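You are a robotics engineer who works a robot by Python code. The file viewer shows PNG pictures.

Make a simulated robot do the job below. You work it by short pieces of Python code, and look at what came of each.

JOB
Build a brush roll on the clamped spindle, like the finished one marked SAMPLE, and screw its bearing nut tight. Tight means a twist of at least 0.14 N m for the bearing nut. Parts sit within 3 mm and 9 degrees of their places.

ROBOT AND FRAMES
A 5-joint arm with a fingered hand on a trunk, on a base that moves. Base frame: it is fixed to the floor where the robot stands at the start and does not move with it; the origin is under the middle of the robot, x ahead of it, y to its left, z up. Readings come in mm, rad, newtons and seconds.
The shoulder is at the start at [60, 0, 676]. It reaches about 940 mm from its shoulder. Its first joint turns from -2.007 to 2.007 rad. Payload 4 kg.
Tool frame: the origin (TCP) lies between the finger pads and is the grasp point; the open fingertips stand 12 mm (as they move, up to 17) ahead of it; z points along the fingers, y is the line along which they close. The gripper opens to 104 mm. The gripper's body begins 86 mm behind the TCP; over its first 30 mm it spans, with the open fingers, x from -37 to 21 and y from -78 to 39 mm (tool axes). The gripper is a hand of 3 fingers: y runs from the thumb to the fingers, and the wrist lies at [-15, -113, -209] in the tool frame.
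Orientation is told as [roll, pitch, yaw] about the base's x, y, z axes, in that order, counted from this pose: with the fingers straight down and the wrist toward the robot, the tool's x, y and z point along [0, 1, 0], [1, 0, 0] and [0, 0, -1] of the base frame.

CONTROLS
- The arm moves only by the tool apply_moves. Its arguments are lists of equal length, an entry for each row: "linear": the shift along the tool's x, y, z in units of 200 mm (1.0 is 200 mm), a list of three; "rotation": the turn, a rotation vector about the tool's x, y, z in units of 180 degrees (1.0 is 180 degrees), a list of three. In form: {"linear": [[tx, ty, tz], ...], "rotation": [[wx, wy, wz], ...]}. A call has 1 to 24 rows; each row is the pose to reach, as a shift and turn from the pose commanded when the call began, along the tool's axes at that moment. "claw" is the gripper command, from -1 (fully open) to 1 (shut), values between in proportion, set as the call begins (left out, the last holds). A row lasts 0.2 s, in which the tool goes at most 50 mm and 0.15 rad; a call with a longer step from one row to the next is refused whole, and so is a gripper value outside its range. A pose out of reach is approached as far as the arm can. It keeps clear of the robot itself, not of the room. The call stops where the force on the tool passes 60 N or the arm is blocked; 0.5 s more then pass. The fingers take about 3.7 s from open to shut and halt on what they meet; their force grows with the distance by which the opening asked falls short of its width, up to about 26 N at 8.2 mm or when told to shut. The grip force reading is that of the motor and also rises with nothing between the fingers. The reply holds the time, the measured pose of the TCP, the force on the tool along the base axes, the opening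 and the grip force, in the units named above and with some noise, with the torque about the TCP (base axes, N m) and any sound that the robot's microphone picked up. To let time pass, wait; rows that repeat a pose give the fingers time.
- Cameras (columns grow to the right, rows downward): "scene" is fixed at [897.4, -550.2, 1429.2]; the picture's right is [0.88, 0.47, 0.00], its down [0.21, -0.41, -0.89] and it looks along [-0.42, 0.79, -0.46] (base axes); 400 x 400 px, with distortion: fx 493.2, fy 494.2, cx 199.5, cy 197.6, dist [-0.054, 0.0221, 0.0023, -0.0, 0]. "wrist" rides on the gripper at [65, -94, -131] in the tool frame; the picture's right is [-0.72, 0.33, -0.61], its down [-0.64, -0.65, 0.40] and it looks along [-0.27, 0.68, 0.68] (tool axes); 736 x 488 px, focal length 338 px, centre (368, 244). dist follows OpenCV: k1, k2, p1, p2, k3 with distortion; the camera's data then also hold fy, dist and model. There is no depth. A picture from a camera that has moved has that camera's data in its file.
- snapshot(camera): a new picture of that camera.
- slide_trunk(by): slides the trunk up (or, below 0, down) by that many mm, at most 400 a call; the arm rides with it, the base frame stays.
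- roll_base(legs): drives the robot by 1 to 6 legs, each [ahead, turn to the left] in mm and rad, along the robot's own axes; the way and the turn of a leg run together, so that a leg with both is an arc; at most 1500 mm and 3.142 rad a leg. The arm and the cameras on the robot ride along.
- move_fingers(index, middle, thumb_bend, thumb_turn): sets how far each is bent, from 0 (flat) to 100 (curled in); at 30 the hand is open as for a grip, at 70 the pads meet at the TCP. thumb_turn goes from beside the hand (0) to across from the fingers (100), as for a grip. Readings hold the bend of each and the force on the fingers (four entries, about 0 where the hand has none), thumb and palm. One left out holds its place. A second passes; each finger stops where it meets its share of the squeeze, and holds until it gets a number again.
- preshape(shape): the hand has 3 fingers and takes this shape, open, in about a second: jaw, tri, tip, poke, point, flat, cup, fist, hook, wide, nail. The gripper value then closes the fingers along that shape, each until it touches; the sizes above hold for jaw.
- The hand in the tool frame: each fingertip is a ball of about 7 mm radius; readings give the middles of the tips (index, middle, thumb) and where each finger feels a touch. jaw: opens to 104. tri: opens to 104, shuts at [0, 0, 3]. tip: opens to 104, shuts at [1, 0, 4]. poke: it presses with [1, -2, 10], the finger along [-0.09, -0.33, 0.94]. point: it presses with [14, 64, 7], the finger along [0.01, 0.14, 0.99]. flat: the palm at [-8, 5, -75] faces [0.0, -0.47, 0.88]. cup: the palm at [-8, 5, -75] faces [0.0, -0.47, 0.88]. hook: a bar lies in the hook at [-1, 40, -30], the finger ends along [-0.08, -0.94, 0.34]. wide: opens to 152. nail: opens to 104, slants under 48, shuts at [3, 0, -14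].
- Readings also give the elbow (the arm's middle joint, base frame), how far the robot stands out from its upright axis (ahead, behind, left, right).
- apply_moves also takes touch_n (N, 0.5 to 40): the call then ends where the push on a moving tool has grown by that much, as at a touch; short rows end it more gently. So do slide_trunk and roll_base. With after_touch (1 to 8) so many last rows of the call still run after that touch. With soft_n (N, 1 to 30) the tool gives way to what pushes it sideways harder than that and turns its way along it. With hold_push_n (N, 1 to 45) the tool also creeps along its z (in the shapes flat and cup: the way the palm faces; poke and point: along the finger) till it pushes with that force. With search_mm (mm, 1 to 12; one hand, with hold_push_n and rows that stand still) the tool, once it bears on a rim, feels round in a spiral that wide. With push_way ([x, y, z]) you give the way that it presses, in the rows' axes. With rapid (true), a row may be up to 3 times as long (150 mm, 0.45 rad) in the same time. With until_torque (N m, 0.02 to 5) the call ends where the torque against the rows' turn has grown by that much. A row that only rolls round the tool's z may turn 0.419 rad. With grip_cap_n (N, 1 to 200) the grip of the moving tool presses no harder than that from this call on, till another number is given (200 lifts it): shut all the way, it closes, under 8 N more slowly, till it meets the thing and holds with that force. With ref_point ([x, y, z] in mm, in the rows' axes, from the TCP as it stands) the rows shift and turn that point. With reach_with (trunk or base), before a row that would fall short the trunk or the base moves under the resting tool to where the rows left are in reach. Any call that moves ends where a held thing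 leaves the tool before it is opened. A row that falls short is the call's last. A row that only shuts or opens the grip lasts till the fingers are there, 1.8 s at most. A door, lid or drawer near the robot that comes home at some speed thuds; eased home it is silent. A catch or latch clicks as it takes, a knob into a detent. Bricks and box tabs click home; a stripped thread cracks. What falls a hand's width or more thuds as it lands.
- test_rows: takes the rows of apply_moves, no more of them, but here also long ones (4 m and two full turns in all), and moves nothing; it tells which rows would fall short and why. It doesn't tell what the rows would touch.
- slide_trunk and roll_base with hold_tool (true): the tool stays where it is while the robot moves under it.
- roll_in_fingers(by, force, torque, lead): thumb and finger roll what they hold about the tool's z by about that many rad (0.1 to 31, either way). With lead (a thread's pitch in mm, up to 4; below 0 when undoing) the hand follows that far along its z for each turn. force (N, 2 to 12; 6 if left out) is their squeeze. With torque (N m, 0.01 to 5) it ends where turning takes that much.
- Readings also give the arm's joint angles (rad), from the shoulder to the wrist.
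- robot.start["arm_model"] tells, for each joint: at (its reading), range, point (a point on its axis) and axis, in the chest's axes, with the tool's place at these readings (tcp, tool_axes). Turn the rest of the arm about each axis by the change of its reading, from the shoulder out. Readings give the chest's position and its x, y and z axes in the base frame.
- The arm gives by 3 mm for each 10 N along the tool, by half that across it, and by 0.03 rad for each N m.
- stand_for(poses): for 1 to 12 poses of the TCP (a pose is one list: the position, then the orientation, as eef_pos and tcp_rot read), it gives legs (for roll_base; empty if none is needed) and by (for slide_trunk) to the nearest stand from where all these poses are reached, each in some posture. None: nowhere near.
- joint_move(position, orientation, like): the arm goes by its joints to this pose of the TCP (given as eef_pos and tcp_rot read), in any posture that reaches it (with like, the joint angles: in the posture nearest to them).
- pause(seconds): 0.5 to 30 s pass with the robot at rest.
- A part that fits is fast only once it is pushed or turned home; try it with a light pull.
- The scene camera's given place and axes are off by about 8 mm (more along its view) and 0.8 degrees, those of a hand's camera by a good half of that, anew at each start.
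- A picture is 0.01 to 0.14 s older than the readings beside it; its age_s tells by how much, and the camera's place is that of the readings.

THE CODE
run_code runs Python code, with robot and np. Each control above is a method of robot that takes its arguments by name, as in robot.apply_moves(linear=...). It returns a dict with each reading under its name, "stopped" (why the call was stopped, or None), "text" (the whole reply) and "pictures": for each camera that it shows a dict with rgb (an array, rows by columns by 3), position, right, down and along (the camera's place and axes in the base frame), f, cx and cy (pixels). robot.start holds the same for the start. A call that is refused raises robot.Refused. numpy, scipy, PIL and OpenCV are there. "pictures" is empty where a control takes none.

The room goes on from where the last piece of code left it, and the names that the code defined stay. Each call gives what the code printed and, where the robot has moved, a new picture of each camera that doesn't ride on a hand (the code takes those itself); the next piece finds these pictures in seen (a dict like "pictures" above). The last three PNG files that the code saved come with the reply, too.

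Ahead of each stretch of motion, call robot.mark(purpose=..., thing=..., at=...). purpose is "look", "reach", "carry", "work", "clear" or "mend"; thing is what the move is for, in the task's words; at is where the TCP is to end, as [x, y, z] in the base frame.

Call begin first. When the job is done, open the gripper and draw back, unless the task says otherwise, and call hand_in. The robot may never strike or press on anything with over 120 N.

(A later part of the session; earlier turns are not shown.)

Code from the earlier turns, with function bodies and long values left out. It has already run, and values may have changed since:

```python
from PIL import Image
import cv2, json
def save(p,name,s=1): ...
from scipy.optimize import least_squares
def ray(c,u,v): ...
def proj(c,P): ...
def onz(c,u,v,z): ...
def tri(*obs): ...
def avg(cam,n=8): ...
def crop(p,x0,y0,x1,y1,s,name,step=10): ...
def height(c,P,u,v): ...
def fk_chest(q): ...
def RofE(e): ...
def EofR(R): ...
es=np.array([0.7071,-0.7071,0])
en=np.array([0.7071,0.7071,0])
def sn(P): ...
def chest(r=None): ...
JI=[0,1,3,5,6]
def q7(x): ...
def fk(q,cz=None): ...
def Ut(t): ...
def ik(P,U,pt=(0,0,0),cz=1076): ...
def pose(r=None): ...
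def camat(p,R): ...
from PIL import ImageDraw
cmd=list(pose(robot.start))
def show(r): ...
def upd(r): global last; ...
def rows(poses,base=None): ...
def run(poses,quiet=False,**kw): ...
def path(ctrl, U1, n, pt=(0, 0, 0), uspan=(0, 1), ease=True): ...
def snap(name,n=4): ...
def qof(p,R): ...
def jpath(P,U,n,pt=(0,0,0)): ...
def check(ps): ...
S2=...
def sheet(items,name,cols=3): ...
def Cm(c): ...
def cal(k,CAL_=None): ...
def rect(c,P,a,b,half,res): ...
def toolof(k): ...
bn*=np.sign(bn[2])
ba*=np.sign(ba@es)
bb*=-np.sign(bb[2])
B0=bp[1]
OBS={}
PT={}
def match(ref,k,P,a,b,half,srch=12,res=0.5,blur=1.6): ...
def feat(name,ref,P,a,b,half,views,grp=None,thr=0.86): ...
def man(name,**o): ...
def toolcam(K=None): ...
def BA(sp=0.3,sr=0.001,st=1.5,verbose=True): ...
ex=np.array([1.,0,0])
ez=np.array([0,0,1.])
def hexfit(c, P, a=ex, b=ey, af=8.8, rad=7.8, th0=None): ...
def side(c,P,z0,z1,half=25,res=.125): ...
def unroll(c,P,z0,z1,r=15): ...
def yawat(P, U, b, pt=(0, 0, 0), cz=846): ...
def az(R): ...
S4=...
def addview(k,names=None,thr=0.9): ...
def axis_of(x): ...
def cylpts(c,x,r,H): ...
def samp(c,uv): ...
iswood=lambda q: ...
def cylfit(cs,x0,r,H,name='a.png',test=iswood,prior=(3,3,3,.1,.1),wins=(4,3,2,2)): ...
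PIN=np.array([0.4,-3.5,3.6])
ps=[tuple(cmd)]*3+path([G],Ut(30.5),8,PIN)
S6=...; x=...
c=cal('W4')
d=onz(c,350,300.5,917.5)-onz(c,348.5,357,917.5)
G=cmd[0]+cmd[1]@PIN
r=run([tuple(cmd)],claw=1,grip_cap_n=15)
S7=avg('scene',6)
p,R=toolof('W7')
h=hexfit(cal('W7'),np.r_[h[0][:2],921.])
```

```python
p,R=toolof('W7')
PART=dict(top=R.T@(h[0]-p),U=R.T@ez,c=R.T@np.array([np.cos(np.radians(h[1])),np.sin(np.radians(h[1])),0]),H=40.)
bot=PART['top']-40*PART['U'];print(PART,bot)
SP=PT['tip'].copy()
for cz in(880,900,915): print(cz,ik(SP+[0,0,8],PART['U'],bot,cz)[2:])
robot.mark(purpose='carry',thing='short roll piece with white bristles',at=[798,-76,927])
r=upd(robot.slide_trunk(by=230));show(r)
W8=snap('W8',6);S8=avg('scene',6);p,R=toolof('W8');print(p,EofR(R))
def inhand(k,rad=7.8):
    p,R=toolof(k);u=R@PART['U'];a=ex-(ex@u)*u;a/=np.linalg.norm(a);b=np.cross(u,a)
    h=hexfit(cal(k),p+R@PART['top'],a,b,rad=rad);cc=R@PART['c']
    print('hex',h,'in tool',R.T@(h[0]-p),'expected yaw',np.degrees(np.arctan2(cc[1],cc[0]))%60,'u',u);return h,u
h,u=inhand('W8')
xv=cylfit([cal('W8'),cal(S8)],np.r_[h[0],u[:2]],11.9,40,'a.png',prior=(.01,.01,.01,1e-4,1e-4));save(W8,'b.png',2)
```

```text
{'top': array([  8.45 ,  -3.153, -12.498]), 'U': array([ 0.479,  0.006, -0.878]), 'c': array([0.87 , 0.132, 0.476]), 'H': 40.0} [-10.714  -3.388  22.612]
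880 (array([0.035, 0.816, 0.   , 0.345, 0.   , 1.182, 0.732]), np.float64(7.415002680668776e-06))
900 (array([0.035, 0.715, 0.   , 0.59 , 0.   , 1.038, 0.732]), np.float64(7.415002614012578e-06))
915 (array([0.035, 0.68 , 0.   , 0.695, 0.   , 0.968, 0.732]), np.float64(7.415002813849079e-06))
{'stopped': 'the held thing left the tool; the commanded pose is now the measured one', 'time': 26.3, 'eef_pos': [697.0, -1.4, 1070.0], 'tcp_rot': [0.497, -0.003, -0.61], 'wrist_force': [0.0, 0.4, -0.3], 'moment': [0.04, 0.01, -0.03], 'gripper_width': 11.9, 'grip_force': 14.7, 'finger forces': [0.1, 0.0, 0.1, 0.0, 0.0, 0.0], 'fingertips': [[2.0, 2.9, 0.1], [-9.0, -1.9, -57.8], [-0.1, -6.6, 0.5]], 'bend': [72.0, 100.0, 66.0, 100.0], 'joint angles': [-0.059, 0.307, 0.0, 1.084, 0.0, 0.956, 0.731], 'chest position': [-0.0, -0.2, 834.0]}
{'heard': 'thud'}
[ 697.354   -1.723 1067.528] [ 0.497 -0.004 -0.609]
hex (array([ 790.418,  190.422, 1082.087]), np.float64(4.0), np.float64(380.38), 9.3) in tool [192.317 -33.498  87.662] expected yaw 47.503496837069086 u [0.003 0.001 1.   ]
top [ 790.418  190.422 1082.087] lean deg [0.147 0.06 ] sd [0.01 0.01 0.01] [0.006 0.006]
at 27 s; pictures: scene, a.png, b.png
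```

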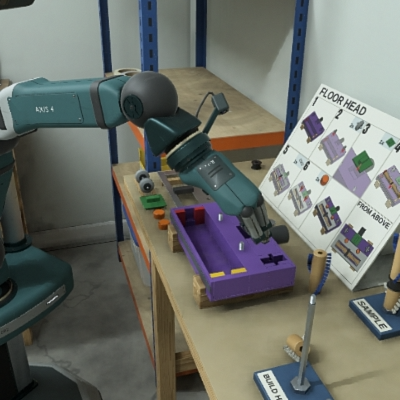

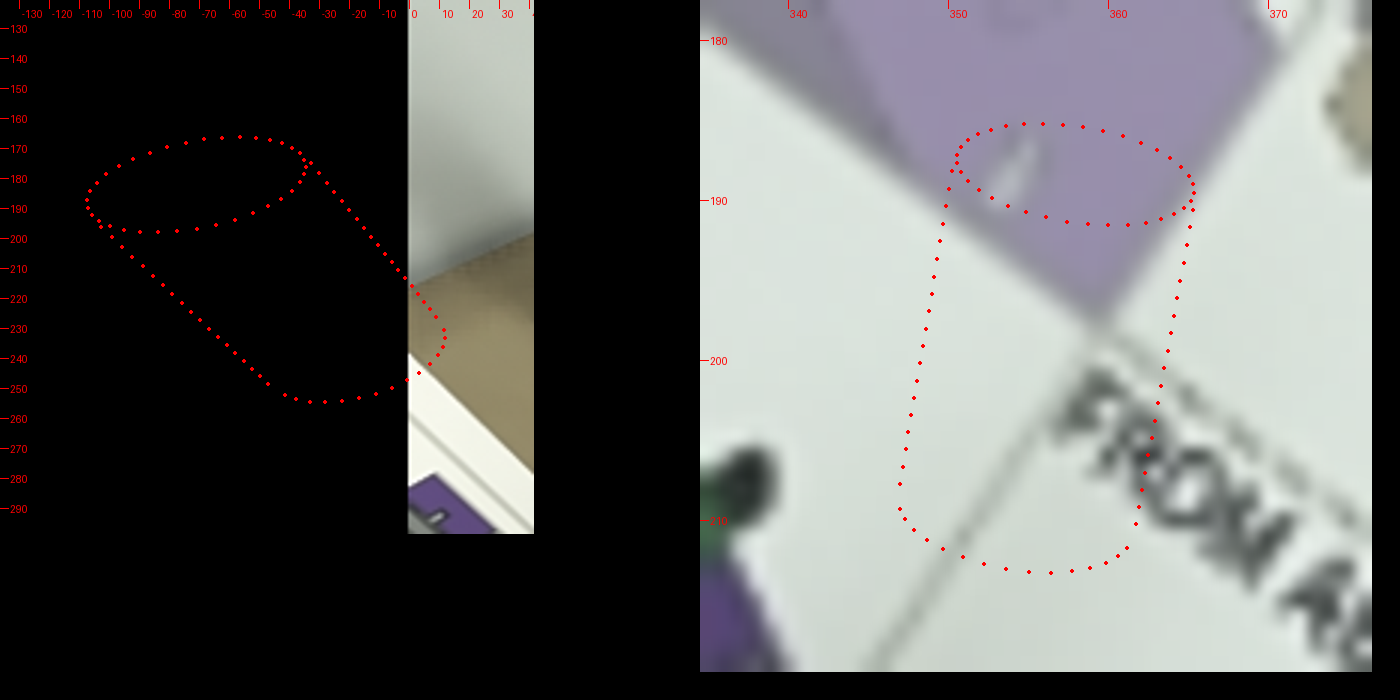

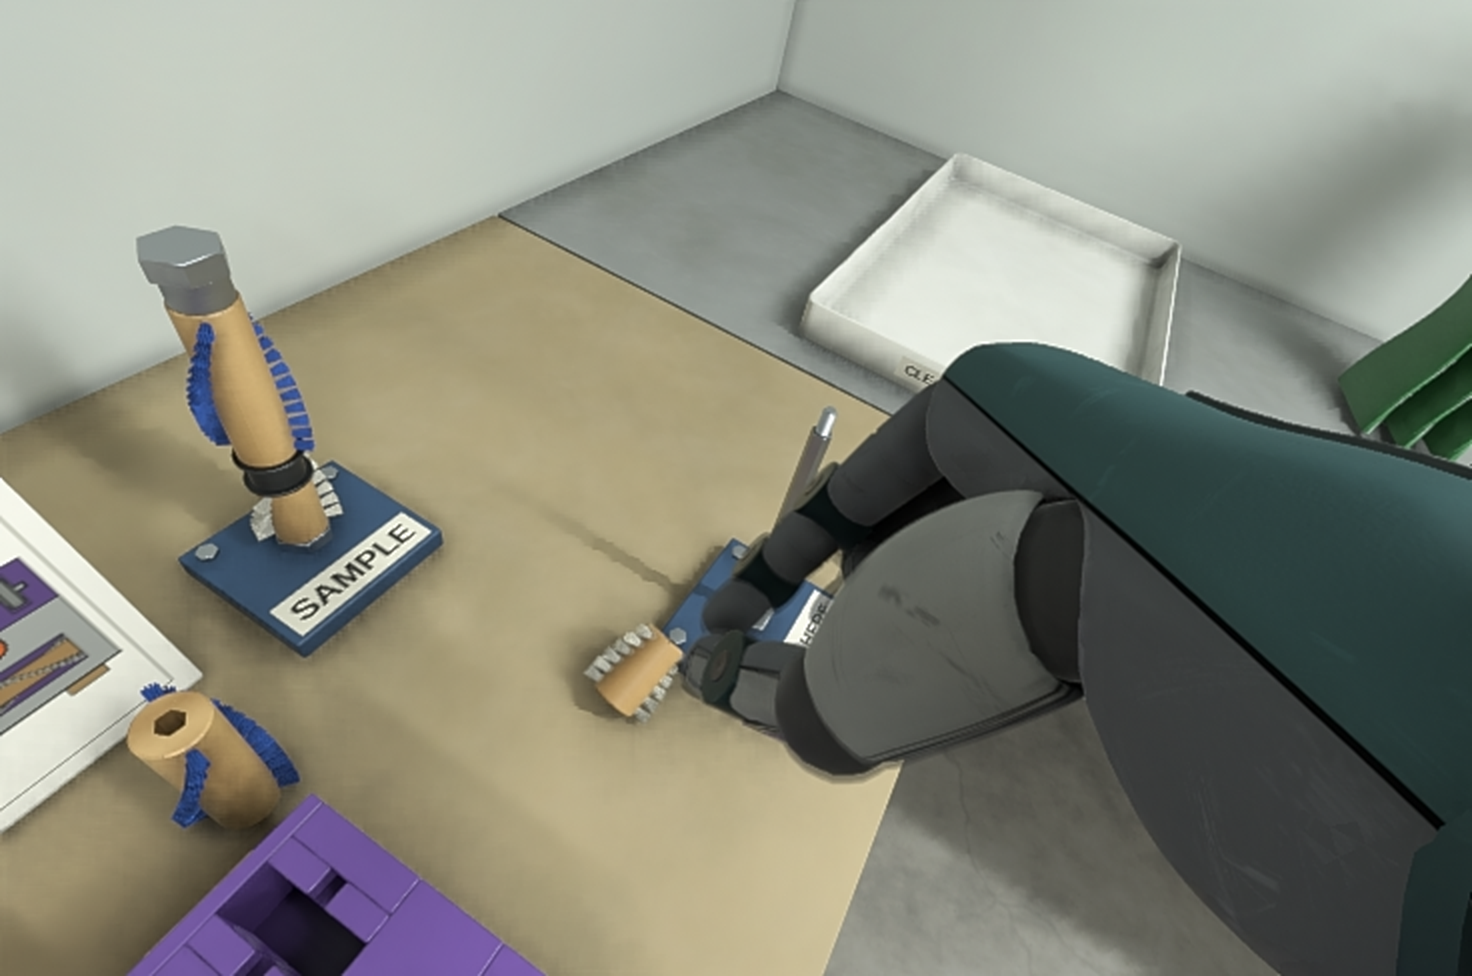

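```python
cmd[:]=toolof('W8')
W8=snap('W8',16);S8=avg('scene',16)
addview('W8');h=hexfit(cal('W8'),PT['long']);print(h);OBS['long']['W8']=proj(cal('W8'),h[0])
print(proj(cal('W8'),PT['tip']),proj(cal('W8'),PT['shoulder']))
sheet([(W8,280,300,355,375,10,5),(S8,272,322,322,372,15,5)],'a.png')
sheet([(W8,395,195,435,235,14,5),(W8,105,210,185,290,7,10),(W8,55,330,160,425,6,10)],'b.png')
```

```text
W8 [('l0', 0.99), ('l1', 0.97), ('l2', 0.98)]
(array([749.018, 163.084, 961.98 ]), np.float64(9.6), np.float64(8.4), 7.1)
[415.74  203.773] [411.378 214.529]
at 27 s; pictures: a.png, b.png
```

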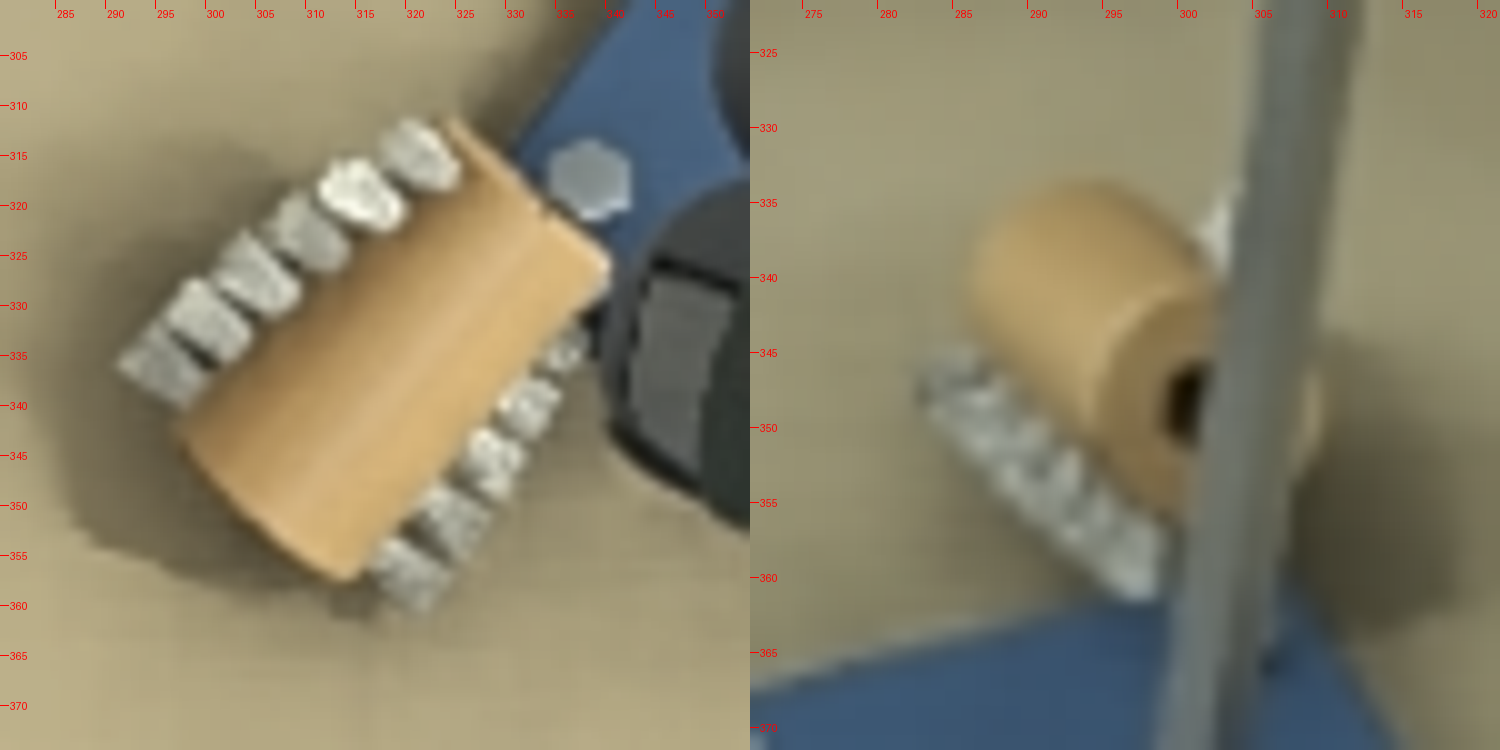

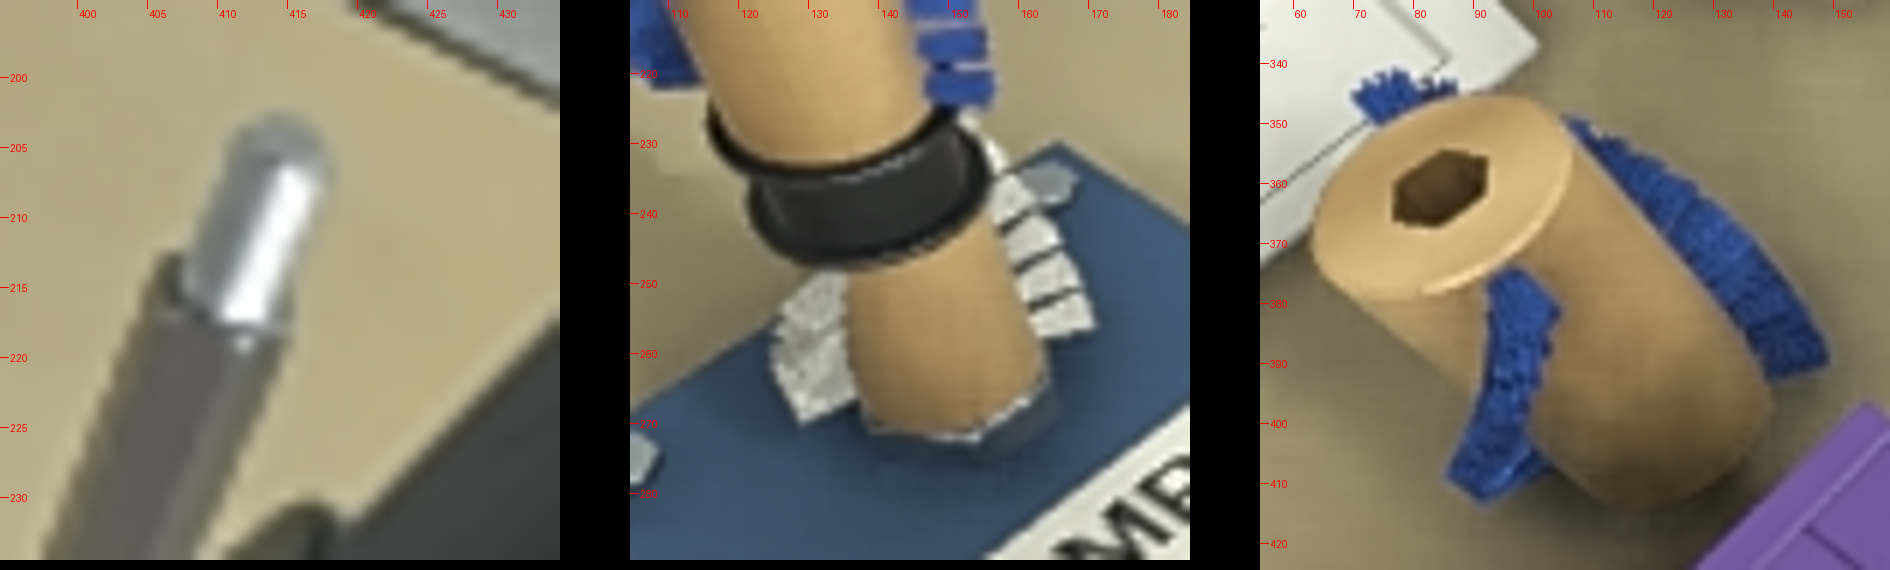

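```python
man('tip',W8=(414.9,204.2));man('shoulder',W8=(410.5,215.2));BA(verbose=False)
def cylpts2(c,T,u,r,H):
    v=c['position']-T;along=v@u;v=v-along*u;D=np.linalg.norm(v);v/=D;w_=np.cross(u,v);al=np.arccos(r/D);P=[];Tn=[];O=[]
    for h_,sg,vis in((.25,1,along>0),(H-.25,-1,along<-H)):
        for a in (np.linspace(al,2*np.pi-al,19)[1:-1] if vis else np.linspace(-al,al,17)[1:-1]):
            e=np.cos(a)*v+np.sin(a)*w_;P.append(T+(r-.25)*e-h_*u);Tn.append(np.cross(u,e));O.append(e+sg*u)
    for sg in(-1,1):
        e=np.cos(al)*v+sg*np.sin(al)*w_
        for h_ in np.arange(2,H-1,2.): P.append(T+r*e-h_*u);Tn.append(u);O.append(e)
    P=np.array(P);uv=proj(c,P);t=proj(c,P+.1*np.array(Tn))-uv;n=np.stack([t[:,1],-t[:,0]],1);n/=np.linalg.norm(n,axis=1)[:,None]
    n*=np.sign(((proj(c,P+.1*np.array(O))-uv)*n).sum(1))[:,None];return uv,n,None
AXB=np.eye(3)
def axis_of(x): a=AXB@np.array([x[3],x[4],1.]);return a/np.linalg.norm(a)
def cylpts(c,x,r,H): return cylpts2(c,np.array(x[:3]),axis_of(x),r,H)
wood2=lambda q:(q[...,0]>1.09*q[...,1])&(q[...,1]>1.3*q[...,2])
A_,e1=tri((cal('W8'),332.5,320.3),(cal(S8),301.6,348.8));B_,e2=tri((cal('W8'),305.5,349.5),(cal(S8),293.5,341.5));print(A_,e1,B_,e2,np.linalg.norm(A_-B_))
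u=(A_-B_)/np.linalg.norm(A_-B_);a=np.cross(ez,u);a/=np.linalg.norm(a);AXB=np.stack([a,np.cross(u,a),u],1)
x=cylfit([cal('W8'),cal(S8)],np.r_[A_,0,0],12,40,'a.png',test=wood2,wins=(3,2,2))
u=axis_of(x);A_=x[:3];B_=A_-40*u;print(u,np.degrees(np.arctan2(u[1],u[0])),sn(A_),sn(B_),A_,B_)
print([sn(onz(cal('W2'),*q,895.2)) for q in((350.3,263),(428.5,279),(376,214))])
Image.fromarray(np.clip(rect(cal('W8'),(A_+B_)/2,es,-en,130,.3),0,255).astype('uint8')).save('b.png')
```

```text
tip [ 795.624  -72.823 1052.205] [0.1, 0.2, 0.4, 0.2, 0.5]
shoulder [ 795.928  -72.972 1040.318] [0.5, 0.5, 0.3, 0.3, 0.6]
cost 12.5 246 133 w [-1.959 -5.101 -1.55  -0.005 -0.001 -0.001] [0.585 0.603 1.447 0.002 0.002 0.002] s [-8.111  5.271 -5.58   0.004  0.004 -0.009] f 0.24
tip [ 795.491  -72.763 1052.314] [1.143 0.881 1.169]
shoulder [ 795.493  -72.762 1040.539] [1.143 0.881 1.18 ]
spb [795.491 -72.763 902.362] [1.143 0.883 1.54 ]
short [698.714   0.342 921.344] [1.031 0.643 1.311]
long [749.162 163.12  962.253] [1.313 0.658 1.219]
nut [602.101 321.352 902.414] [1.633 1.06  1.77 ]
pul [449.923 622.005 898.543] [2.1   2.042 1.684]
samtop [ 877.819  152.784 1064.143] [4.004 1.317 1.628]
l0 [840.354 139.93  895.521] [1.454 0.755 1.394]
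f0 [539.43  262.845 950.451] [1.32  0.659 1.252]
[779.611 -20.129 911.946] [0.7, 0.7] [760.695   8.225 894.172] [0.2, 0.2] 38.44174067274849
Traceback (most recent call last):
  File "code29", line 19, in <module>
    x=cylfit([cal('W8'),cal(S8)],np.r_[A_,0,0],12,40,'a.png',test=wood2,wins=(3,2,2))
  File "code23", line 27, in cylfit
    s_=least_squares(f,x,loss='cauchy',x_scale=[1,1,1,.03,.03]);x=s_.x
  File "code23", line 26, in <lambda>
    f=lambda y:np.concatenate([((cylpts(c,y,r,H)[0]-e)*n).sum(1)[ok]/.3 for c,(e,n,ok) in zip(cs,D)]+[(y-x0)/np.array(prior)])
                                 ~~~~~~~~~~~~~~~~~~^~
ValueError: operands could not be broadcast together with shapes (68,2) (70,2)
at 27 s; pictures: none, as the robot has not moved
```

```python
def cylpts2(c,T,u,r,H):
    v=c['position']-T;along=v@u;v=v-along*u;D=np.linalg.norm(v);v/=D;w_=np.cross(u,v);al=np.arccos(r/D);P=[];Tn=[];O=[]
    for h_,sg,vis in((.25,1,along>0),(H-.25,-1,along<-H)):
        for a in (np.linspace(al,2*np.pi-al,19)[1:-1] if vis else np.linspace(-al,al,19)[1:-1]):
            e=np.cos(a)*v+np.sin(a)*w_;P.append(T+(r-.25)*e-h_*u);Tn.append(np.cross(u,e));O.append(e+sg*u)
    for sg in(-1,1):
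        e=np.cos(al)*v+sg*np.sin(al)*w_
        for h_ in np.arange(2,H-1,2.): P.append(T+r*e-h_*u);Tn.append(u);O.append(e)
    P=np.array(P);uv=proj(c,P);t=proj(c,P+.1*np.array(Tn))-uv;n=np.stack([t[:,1],-t[:,0]],1);n/=np.linalg.norm(n,axis=1)[:,None]
    n*=np.sign(((proj(c,P+.1*np.array(O))-uv)*n).sum(1))[:,None];return uv,n,None
x=cylfit([cal('W8'),cal(S8)],np.r_[A_,0,0],12,40,'a.png',test=wood2,wins=(3,2,2))
u=axis_of(x);A_=x[:3];B_=A_-40*u;print(u,np.degrees(np.arctan2(u[1],u[0])),np.degrees(np.arcsin(u[2])),sn(A_),sn(B_),A_,B_)
print([sn(onz(cal('W2'),*q,895.2)) for q in((350.3,263),(428.5,279),(376,214))],sn(onz(cal('W2'),361.2,256.5,898.5)))
Image.fromarray(np.clip(rect(cal('W8'),(A_+B_)/2,es,-en,130,.3),0,255).astype('uint8')).save('b.png')
```

```text
top [780.691 -20.731 912.956] lean deg [0.92  0.253] sd [0.267 0.167 0.336] [0.514 0.567]
[ 0.504 -0.727  0.466] -55.25134395085966 27.79022456352228 [566.685 537.367 912.956] [531.864 543.665 894.306] [780.691 -20.731 912.956] [760.521   8.345 894.306]
[array([569.8  , 544.759, 895.2  ]), array([570.689, 461.716, 895.2  ]), array([656.712, 545.497, 895.2  ])] [579.038 535.605 898.5  ]
at 27 s; pictures: a.png, b.png
```

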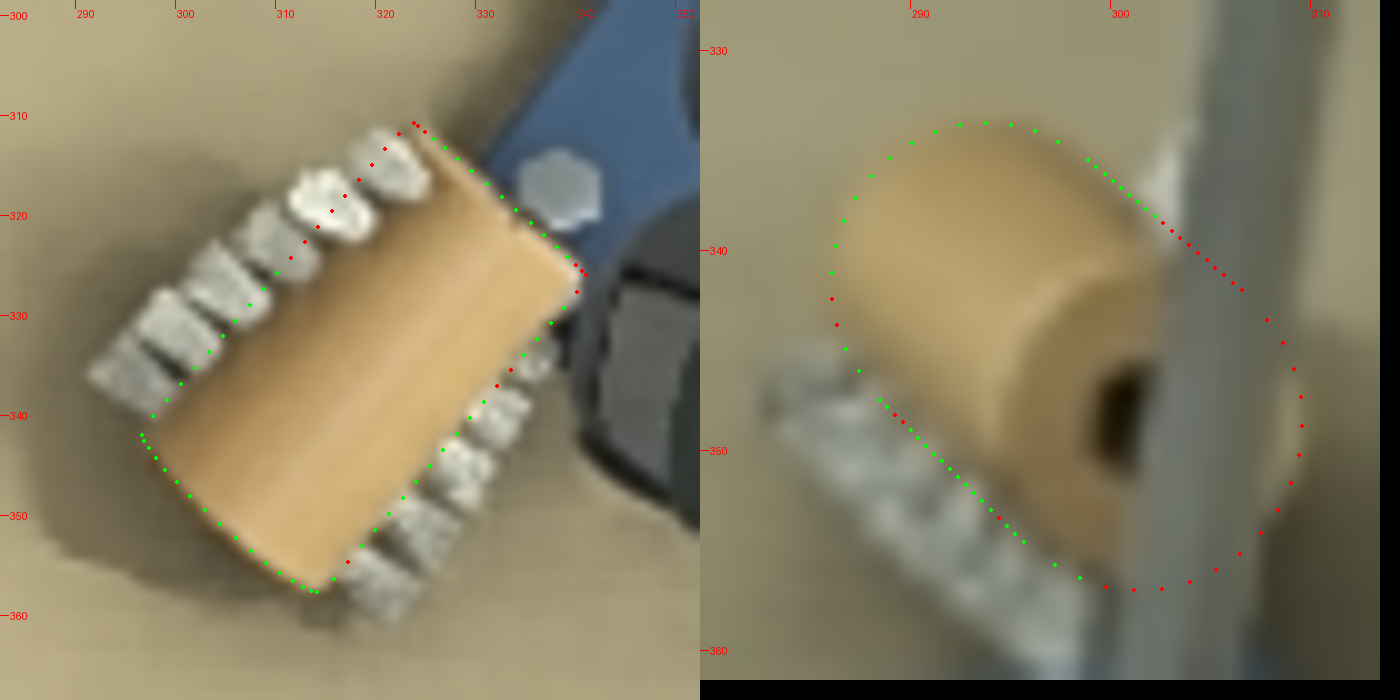

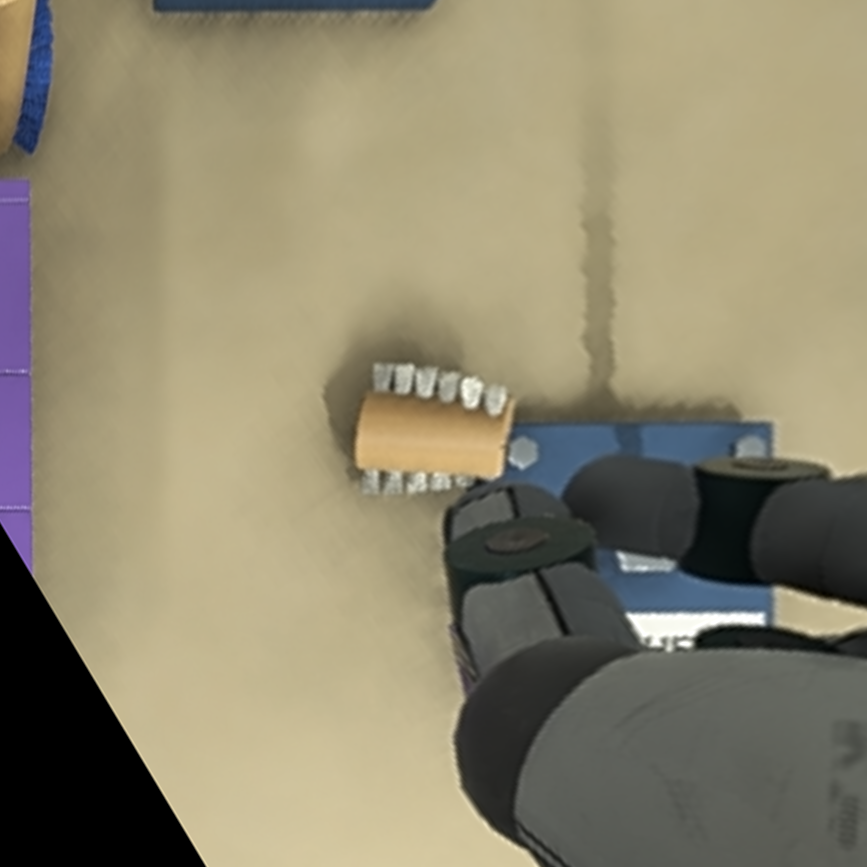

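```python
WR=np.array([-15,-113,-209.]);AX=np.array([0,.602,.799])
def caps(half=25):
    return [('ball',WR,WR,44),('brk',WR+30*AX,WR+45*AX,46),('cuff',WR+70*AX,WR+90*AX,36),
     ('palm',np.array([-20,-35,-112.]),np.array([-22,20,-75.]),17),('palm',np.array([0,-35,-112.]),np.array([8,22,-78.]),15),
     ('cam',np.array([70,-104,-142.]),np.array([70,-104,-142.]),20),('stalk',np.array([70,-104,-142.]),np.array([15,-70,-150.]),7),
     ('thenar',np.array([0,-35,-95.]),np.array([0,-28-half*.4,-62.]),17),('thumb',np.array([0,-28-half*.45,-52.]),np.array([0,-half-7-5,-17.]),10),('ttip',np.array([0,-half-12,-17.]),np.array([0,-half-7,3.]),7.5),
     ('idx',np.array([11,25,-72.]),np.array([9,half*.5+32,-35.]),10),('idx',np.array([9,half*.5+32,-35.]),np.array([7,half+14,-10.]),9),('itip',np.array([7,half+14,-10.]),np.array([6,half+7,4.]),7.5),
     ('mid',np.array([-16,25,-72.]),np.array([-14,half*.5+32,-35.]),10),('mid',np.array([-14,half*.5+32,-35.]),np.array([-12,half+14,-10.]),9),('mtip',np.array([-12,half+14,-10.]),np.array([-11,half+7,4.]),7.5)]
def spheres(p,R,half=25):
    return [(n,p+R@(a+(b-a)*s),r_) for n,a,b,r_ in caps(half) for s in np.linspace(0,1,max(1,int(np.linalg.norm(b-a)/8)+1))]
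def overlay(S,p,R,half=25,s=3):
    c=cal(S);im=Image.fromarray(np.clip(S['rgb'],0,255).astype('uint8')).resize((400*s,400*s),Image.BICUBIC);M=np.zeros((400*s,400*s),'uint8')
    for n,P,r_ in spheres(p,R,half):
        q=(proj(c,P)+.5)*s;cv2.circle(M,(int(q[0]),int(q[1])),int(r_*c['f']/((P-c['position'])@c['along'])*s),255,-1)
    I=np.array(im);cv2.drawContours(I,cv2.findContours(M,cv2.RETR_LIST,cv2.CHAIN_APPROX_NONE)[0],-1,(255,0,0),1);return I
Image.fromarray(np.hstack([overlay(S2,*toolof('W2'),52)[300:1050,200:850],overlay(S4,*toolof('W4'),29)[350:1100,350:950],overlay(S8,*toolof('W8'),0)[150:900,300:900]])).save('a.png')
print('table',tri((cal('W8'),249.5,107.7),(cal('W2'),234.5,131),(cal('W1'),346,114)))
AXB=np.eye(3)
xl=cylfit([cal('W8'),cal('S')],np.r_[PT['long'],0,0],12,81,'b.png',test=wood2,prior=(.01,.01,.01,1e-4,1e-4))
for q in((334,232),(149.5,393)): print(sn(onz(cal('W1'),*q,950.4)))
print(sn(onz(cal('S'),211,281.5,950.4)),sn(onz(cal('W8'),450,382,881)),sn(onz(cal('W8'),411,487,881)))
```

```text
table (array([1257.915,   37.508,  879.064]), [2.2, 1.3, 1.4])
top [749.32  163.119 962.251] lean deg [-0.001  0.   ] sd [0.05  0.01  0.011] [0.006 0.006]
[423.371 593.93  950.4  ]
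[166.205 592.648 950.4  ]
[424.781 445.604 950.4  ] [594.334 402.374 881.   ] [489.772 401.467 881.   ]
at 27 s; pictures: a.png, b.png
```

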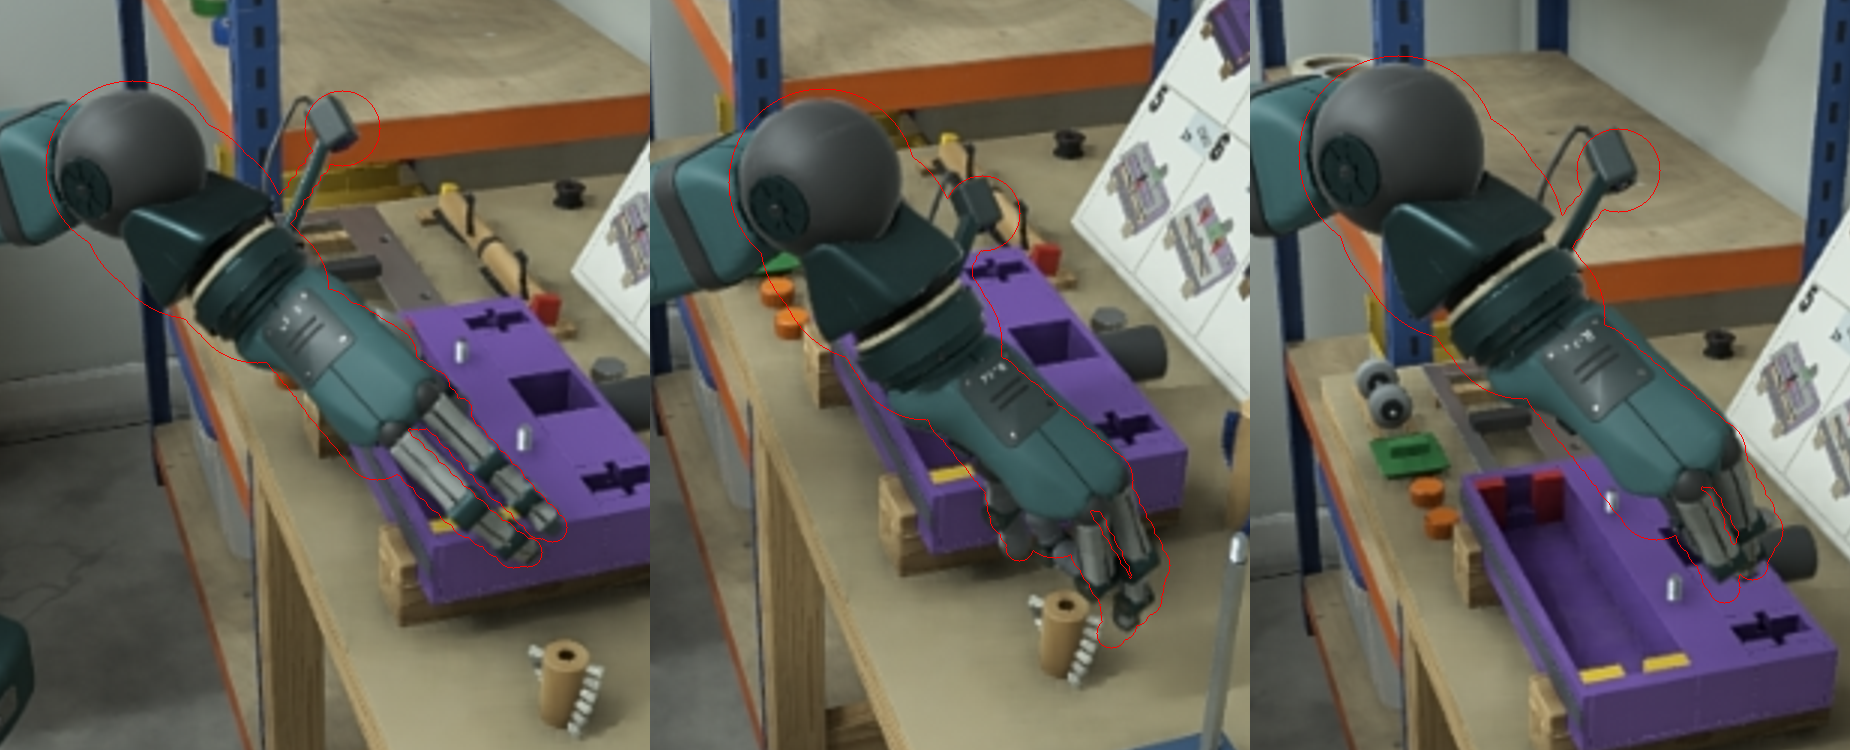

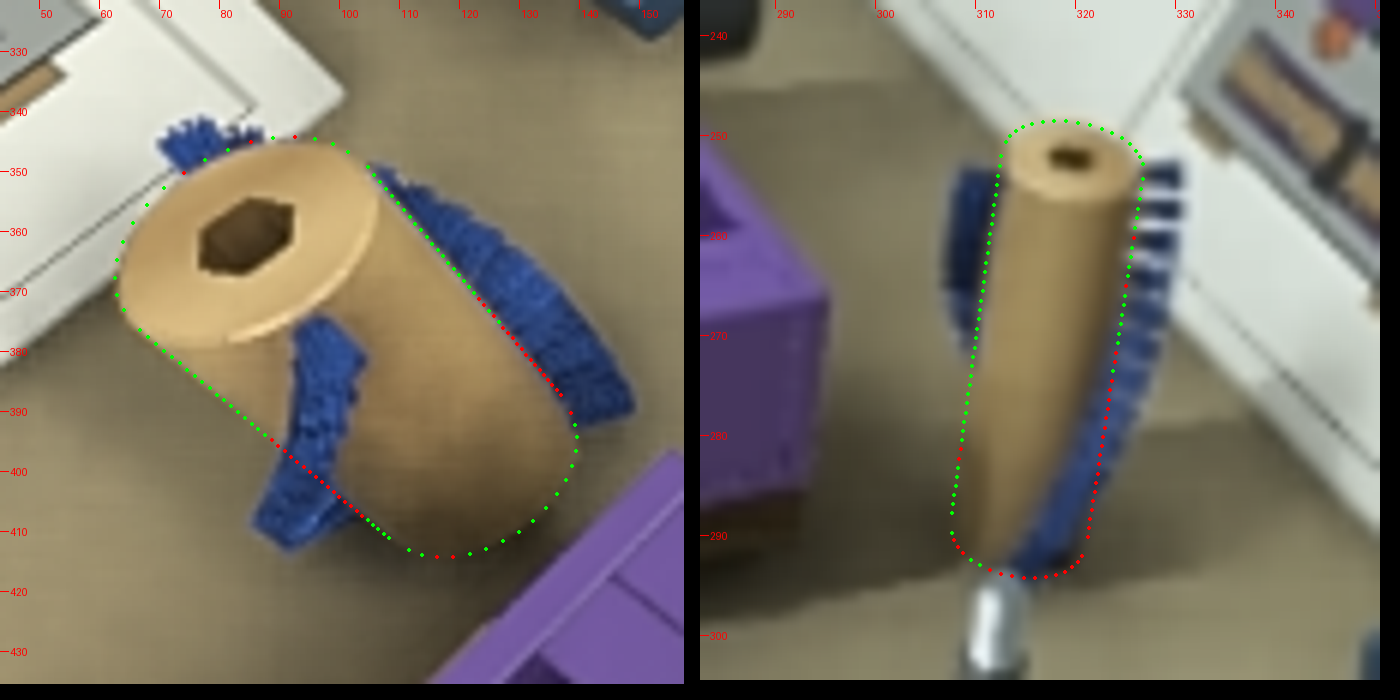

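```python
ZT=881.
def dbox(q,lo,hi):
    d=np.maximum(np.array(lo)-q,q-np.array(hi));return np.linalg.norm(np.maximum(d,0))+min(d.max(),0)
def dcyl(P,c,r_,z1): 
    d=np.array([np.linalg.norm(P[:2]-c[:2])-r_,P[2]-z1]);return np.linalg.norm(np.maximum(d,0))+min(d.max(),0)
OB=dict(table=lambda P:dbox(sn(P),(-180,401,780),(860,920,ZT)),fh=lambda P:dbox(sn(P),(165,443,880),(425,595,951)),run=lambda P:dbox(sn(P),(200,430,880),(412,600,925)),
 plate=lambda P:dbox(sn(P),(570,461,880),(657,546,896)),spindle=lambda P:dcyl(P,PT['tip'],4.7,1052.5),long=lambda P:dcyl(P,PT['long'],20,962),sample=lambda P:dcyl(P,PT['samtop'],20,1064),
 board=lambda P:dbox(np.array([(P-B0)@ba,(P-B0)@bb,(P-B0)@bn]),(-200,-178,-8),(228,130,2)),post=lambda P:dbox(sn(P),(-235,470,0),(-180,535,2000)),shelf=lambda P:dbox(sn(P),(-1100,470,895),(-190,920,952)))
def clear(p,R,half=25,skip=(),lim=45):
    sp=spheres(p,R,half);o=[]
    for k,f in OB.items():
        if k in skip: continue
        d,n=min((f(P)-r_,n) for n,P,r_ in sp)
        if d<lim:o.append(f'{k}:{n} {d:.0f}')
    return o
def iky(P,y,pt,cz,roll0=-.8):
    def f(x):
        p,R,_=fk(q7(x),cz);return np.r_[p+R@np.array(pt,float)-P,300*(R[:,1]-y)]
    s=least_squares(f,[-.1,.7,.9,.7,roll0]);p,R,_=fk(q7(s.x),cz);return p,R,q7(s.x),np.linalg.norm(s.fun)
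far=np.cross(ez,u);far/=np.linalg.norm(far);upv=np.cross(u,far);print(far,upv)
for ph in(-40,-30,-20,-10,0,5,10,15,20,30):
    y=np.cos(np.radians(ph))*far+np.sin(np.radians(ph))*upv
    p,R,q,e=iky((A_+B_)/2,y,(0,-2,2),834);Ub=R.T@-u
    print(ph,round(e,1),q[JI],'tB',round(np.degrees(np.arctan2(Ub[0],-Ub[2]))),clear(p,R,26))
# bristle rows
c=cal('W8');im=crop(W8,280,300,355,375,10,'/tmp/t.bmp');d=ImageDraw.Draw(im);im2=crop(S8,272,322,322,372,15,'/tmp/t.bmp');d2=ImageDraw.Draw(im2)
for rho,col in((5,'blue'),(20,'red'),(35,'green')):
    for k in range(6):
        for sgn in(1,-1):
            z=(k-2.5)*6.5;a=np.radians(rho+1.5*z);P=(A_+B_)/2+z*u+sgn*19.7*(np.cos(a)*far+np.sin(a)*upv)
            X,Y=(proj(c,P)-[280,300]+.5)*10;d.ellipse([X-3,Y-3,X+3,Y+3],fill=col)
            X,Y=(proj(cal(S8),P)-[272,322]+.5)*15;d2.ellipse([X-3,Y-3,X+3,Y+3],fill=col)
Image.fromarray(np.hstack([np.array(im),np.array(im2)])).save('a.png')
```

```text
[ 0.822  0.57  -0.   ] [-0.266  0.383  0.885]
-40 84.1 [-0.1    1.046  0.215  1.661 -0.284] tB 120 ['table:itip -29', 'plate:mid 13']
-30 54.8 [-0.107  1.035  0.215  1.563 -0.431] tB 113 ['table:itip -17', 'plate:mid 10']
-20 22.0 [-0.115  1.027  0.215  1.463 -0.545] tB 106 ['table:itip -4', 'plate:mtip 7']
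-10 0.0 [-0.123  0.784  0.682  1.095 -0.647] tB 99 ['table:itip 6', 'plate:mtip 18']
0 0.0 [-0.129  0.555  1.144  0.636 -0.762] tB 88 ['table:itip 10', 'fh:cam 23', 'plate:ttip 19']
5 0.0 [-0.132  0.482  1.313  0.419 -0.815] tB 82 ['table:ttip 12', 'fh:cam 1', 'run:cam 27', 'plate:ttip 17']
10 0.0 [-0.134  0.43   1.459  0.2   -0.863] tB 76 ['table:ttip 10', 'fh:cam -22', 'run:cam 3', 'plate:ttip 16']
15 0.0 [-0.136  0.397  1.583 -0.021 -0.905] tB 70 ['table:ttip 7', 'fh:cam -17', 'run:cam -23', 'plate:ttip 14']
20 0.0 [-0.138  0.386  1.685 -0.243 -0.94 ] tB 64 ['table:cam -4', 'fh:cam -14', 'run:cam -27', 'plate:ttip 13']
30 0.0 [-0.14   0.424  1.817 -0.671 -0.985] tB 53 ['table:cam -53', 'fh:cuff -35', 'run:brk -29', 'plate:ttip 10']
at 27 s; pictures: a.png
```

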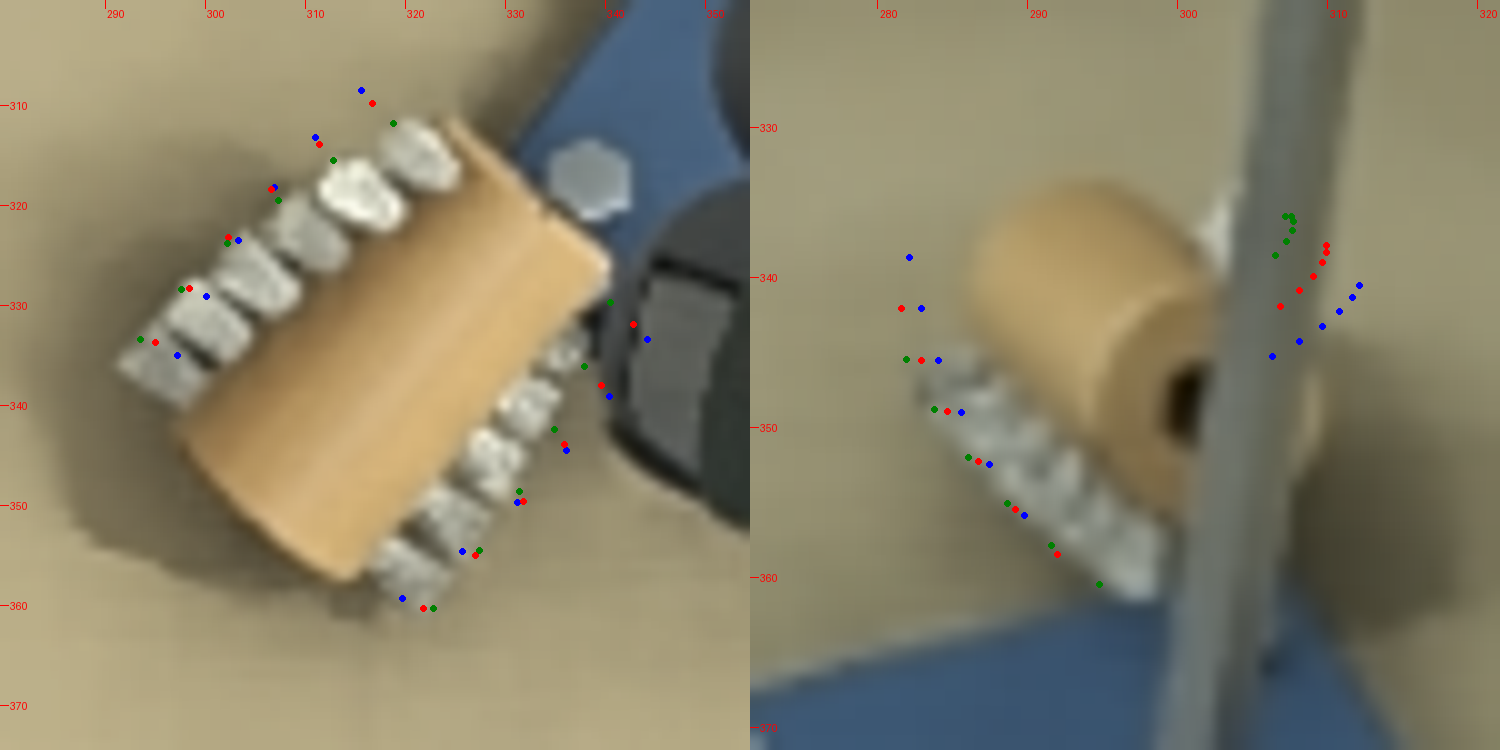

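```python
Cn=(A_+B_)/2
def tuftscore(cs,C,u,e1,rho,tw=1.5,pitch=6.5,n=6,dz=0,blue=False):
    e2=np.cross(u,e1);sc_=0
    for c in cs:
        P=[];v=c['position']-C;v/=np.linalg.norm(v)
        for k in range(n):
            for sgn in(1,-1):
                z=(k-(n-1)/2)*pitch;a=np.radians(rho+tw*z);e=sgn*(np.cos(a)*e1+np.sin(a)*e2);t=np.cross(u,e)
                for r_ in(14,16,18,19.3):
                    for o in(0*u,1.7*u,-1.7*u,1.7*t,-1.7*t): P.append(C+(z+dz)*u+r_*e+o)
        q=samp(c,proj(c,np.array(P)));sc_+=np.clip((q[:,2]/q[:,0]-.72)/.12,0,1)[q[:,2]<1.1*q[:,0]].sum()/len(P)
    return sc_
res=sorted([(tuftscore([cal('W8'),cal(S8)],Cn,u,far,rho,tw,pi,6,dz),rho,tw,pi,dz) for rho in range(40,64,2) for tw in(1.2,1.35,1.5,1.65) for pi in(6.3,6.6) for dz in(-.6,0,.6)],reverse=True);print(np.array(res[:8]))
for ph in(-25,-30,-35,-40,-45):
  for sh in(4,8):
    y=np.cos(np.radians(ph))*far+np.sin(np.radians(ph))*upv
    p,R,q,e=iky(Cn+sh*u,y,(-1,0,2),1090);Ua=R.T@u
    p2,R2,q2,e2=ik(PT['spb']+[0,0,20+sh],Ua,(-1,0,2),1090)
    print(ph,sh,round(e,1),q[JI],'tA',round(np.degrees(np.arctan2(Ua[0],-Ua[2]))),clear(p,R,20),'| rows',round(az(R2)+res[0][1]-ph,1),clear(p2,R2,16))
```

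```text
[[ 1.886 40.     1.2    6.3    0.   ]
 [ 1.883 42.     1.2    6.3    0.   ]
 [ 1.877 40.     1.2    6.3    0.6  ]
 [ 1.877 42.     1.2    6.3    0.6  ]
 [ 1.877 40.     1.35   6.3    0.   ]
 [ 1.876 44.     1.2    6.3    0.   ]
 [ 1.876 42.     1.35   6.3    0.   ]
 [ 1.874 40.     1.2    6.6    0.   ]]
-25 4 0.0 [-0.108  1.188  0.596  1.07  -0.459] tA -68 ['table:itip 4', 'plate:mtip 5', 'spindle:cuff 32'] | rows 113.2 ['table:cam 15', 'fh:brk 26', 'run:cam 37', 'plate:itip 16', 'spindle:ttip 11']
-25 8 0.0 [-0.104  1.202  0.564  1.088 -0.463] tA -68 ['table:itip 6', 'plate:mtip 5', 'spindle:cuff 29'] | rows 113.2 ['table:cam 18', 'fh:brk 28', 'run:cam 37', 'plate:itip 20', 'spindle:ttip 11']
-30 4 6.3 [-0.104  1.382  0.215  1.329 -0.395] tA -64 ['table:itip 3', 'plate:mtip 0', 'spindle:cuff 27'] | rows 117.2 ['table:cam 24', 'fh:cam 33', 'run:cam 34', 'plate:itip 16', 'spindle:ttip 11']
-30 8 7.9 [-0.101  1.38   0.215  1.327 -0.4  ] tA -64 ['table:itip 4', 'plate:mtip -1', 'spindle:cuff 25'] | rows 117.2 ['table:cam 28', 'fh:cam 33', 'run:cam 34', 'plate:itip 20', 'spindle:ttip 11']
-35 4 21.4 [-0.101  1.383  0.215  1.376 -0.333] tA -61 ['table:itip 1', 'plate:mid 1', 'spindle:cuff 26'] | rows 121.0 ['table:cam 31', 'fh:cam 29', 'run:cam 31', 'plate:itip 16', 'spindle:ttip 11']
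-35 8 23.0 [-0.097  1.381  0.215  1.374 -0.338] tA -61 ['table:itip 3', 'plate:mtip -1', 'spindle:cuff 24'] | rows 121.0 ['table:cam 34', 'fh:cam 29', 'run:cam 32', 'plate:itip 20', 'spindle:ttip 11']
-40 4 35.6 [-0.097  1.385  0.215  1.422 -0.265] tA -58 ['table:itip -1', 'plate:mid 0', 'spindle:cuff 26'] | rows 124.5 ['table:itip 32', 'fh:cam 25', 'run:cam 29', 'plate:itip 17', 'spindle:ttip 11']
-40 8 37.3 [-0.093  1.382  0.215  1.421 -0.27 ] tA -58 ['table:itip 1', 'plate:mid -2', 'spindle:cuff 23'] | rows 124.5 ['table:itip 36', 'fh:cam 25', 'run:cam 30', 'plate:itip 21', 'spindle:ttip 11']
-45 4 49.0 [-0.093  1.387  0.215  1.467 -0.19 ] tA -54 ['table:itip -2', 'plate:mid 3', 'spindle:cuff 25'] | rows 127.8 ['table:itip 32', 'fh:cam 21', 'run:cam 28', 'plate:itip 17', 'spindle:ttip 11']
-45 8 50.7 [-0.089  1.385  0.215  1.465 -0.195] tA -54 ['table:itip -1', 'plate:mid 1', 'spindle:cuff 23'] | rows 127.8 ['table:itip 37', 'fh:cam 21', 'run:cam 30', 'plate:itip 22', 'spindle:ttip 11']
at 27 s; pictures: none, as the robot has not moved
```

```python
def jto(q1,n):
    q0=qof(*cmd);out=[]
    for i in range(1,n+1):
        s=i/n;s=0.25*s+0.75*(3*s*s-2*s**3);out.append(fk(q0+(q1-q0)*s)[:2])
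    return out
def pathclear(ps,half,skip=(),lim=30):
    best={}
    for i,(p,R) in enumerate(ps):
        for s in clear(p,R,half,skip,lim):
            k,d=s.split();k0=k.split(':')[0]
            if k0 not in best or float(d)<best[k0][0]: best[k0]=(float(d),k,i+1)
    print(list(best.values()))
ph=-8;y=np.cos(np.radians(ph))*far+np.sin(np.radians(ph))*upv
JP=np.array([-2,-1.5,3.2])
pg,Rg,qg,e=iky(Cn,y,JP,chest()[0][2]);print(pg,qg,e,clear(pg,Rg,26))
pre=pg-40*Rg[:,2]
ps=path([pre+[-25,5,70],pre],Rg.T@ez,16);pathclear(ps,45)
if check(ps):
    robot.mark(purpose='mend',thing='fallen short roll piece',at=pg.round().tolist())
    r=upd(robot.preshape(shape='jaw'))
    r=run(ps,claw=-0.02,grip_cap_n=8)
    W9=snap('W9',8);S9=avg('scene',6);p,R=toolof('W9');print(p,EofR(R));save(W9,'b.png',2)
    AXB=np.stack([far,upv,u],1)
    x=cylfit([cal('W9'),cal('W8'),cal(S8)],np.r_[A_,0,0],12,40,'a.png',test=wood2,wins=(3,2,2))
```

```text
[770.561  -2.689 905.683] [-0.126  0.718  0.     0.808  0.     0.993 -0.668] 0.009353293217151526 ['table:itip 7', 'plate:mtip 19']
ik short 9 1.5849913265331697
ik short 10 2.8723930276643395
ik short 11 1.8377773077455746
[]
12.6 0.152 every row is in reach
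fingertips at the last pose, as now bent (base frame): [[773.0, 17.0, 939.0], [764.0, 21.0, 994.0], [759.0, 7.0, 944.0]]
at 27 s; pictures: scene
```

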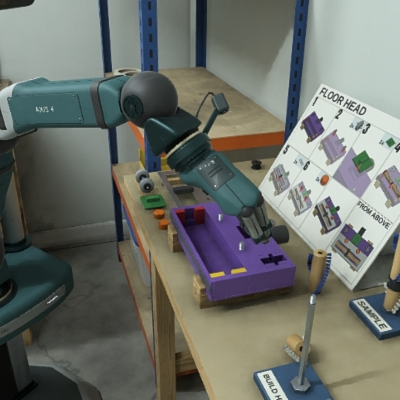

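```python
ps=jpath(pre,Rg.T@ez,15);pathclear(ps,45);print(np.array([p for p,_ in ps[::3]]))
if check(ps):
    robot.mark(purpose='mend',thing='fallen short roll piece',at=pg.round().tolist())
    r=upd(robot.preshape(shape='jaw'))
    r=run(ps,claw=-0.02,grip_cap_n=8)
    W9=snap('W9',8);S9=avg('scene',6);p,R=toolof('W9');print(p,EofR(R));save(W9,'b.png',2)
    AXB=np.stack([far,upv,u],1)
    x=cylfit([cal('W9'),cal('W8'),cal(S8)],np.r_[A_,0,0],12,40,'a.png',test=wood2,wins=(3,2,2))
```

```text
[]
[[ 699.231   -0.961 1064.317]
 [ 711.212    3.166 1042.977]
 [ 728.549    7.002 1010.797]
 [ 746.984    9.388  977.182]
 [ 761.88    11.299  951.309]]
13.1 0.135 every row is in reach
fingertips at the last pose, as now bent (base frame): [[773.0, 17.0, 939.0], [764.0, 21.0, 994.0], [759.0, 7.0, 944.0]]
{'stopped': None, 'time': 31.2, 'eef_pos': [766.8, 12.4, 943.2], 'tcp_rot': [-0.369, 0.126, 0.56], 'wrist_force': [0.3, 0.1, -0.4], 'moment': [0.0, 0.0, 0.02], 'gripper_width': 53.3, 'grip_force': 0.1, 'finger forces': [0.0, 0.0, 0.0, 0.0, 0.0, 0.0], 'fingertips': [[6.1, 33.8, 3.9], [-11.0, 34.3, 3.8], [-0.5, -34.3, 3.2]], 'bend': [49.0, 50.0, 50.0, 100.0], 'joint angles': [-0.147, 0.749, 0.0, 0.642, 0.0, 1.131, -0.665], 'chest position': [0.2, -0.2, 834.2]}
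{"joints allow a turn about the tool's z of": [0.0, 0.0]}
cmd [767.001  12.141 942.661] [-0.372  0.123  0.562]
[766.647  12.172 944.409] [-0.369  0.123  0.561]
top [780.9   -20.597 912.841] lean deg [ 0.464 -0.105] sd [0.164 0.096 0.226] [0.302 0.446]
at 31 s; pictures: scene, b.png
```

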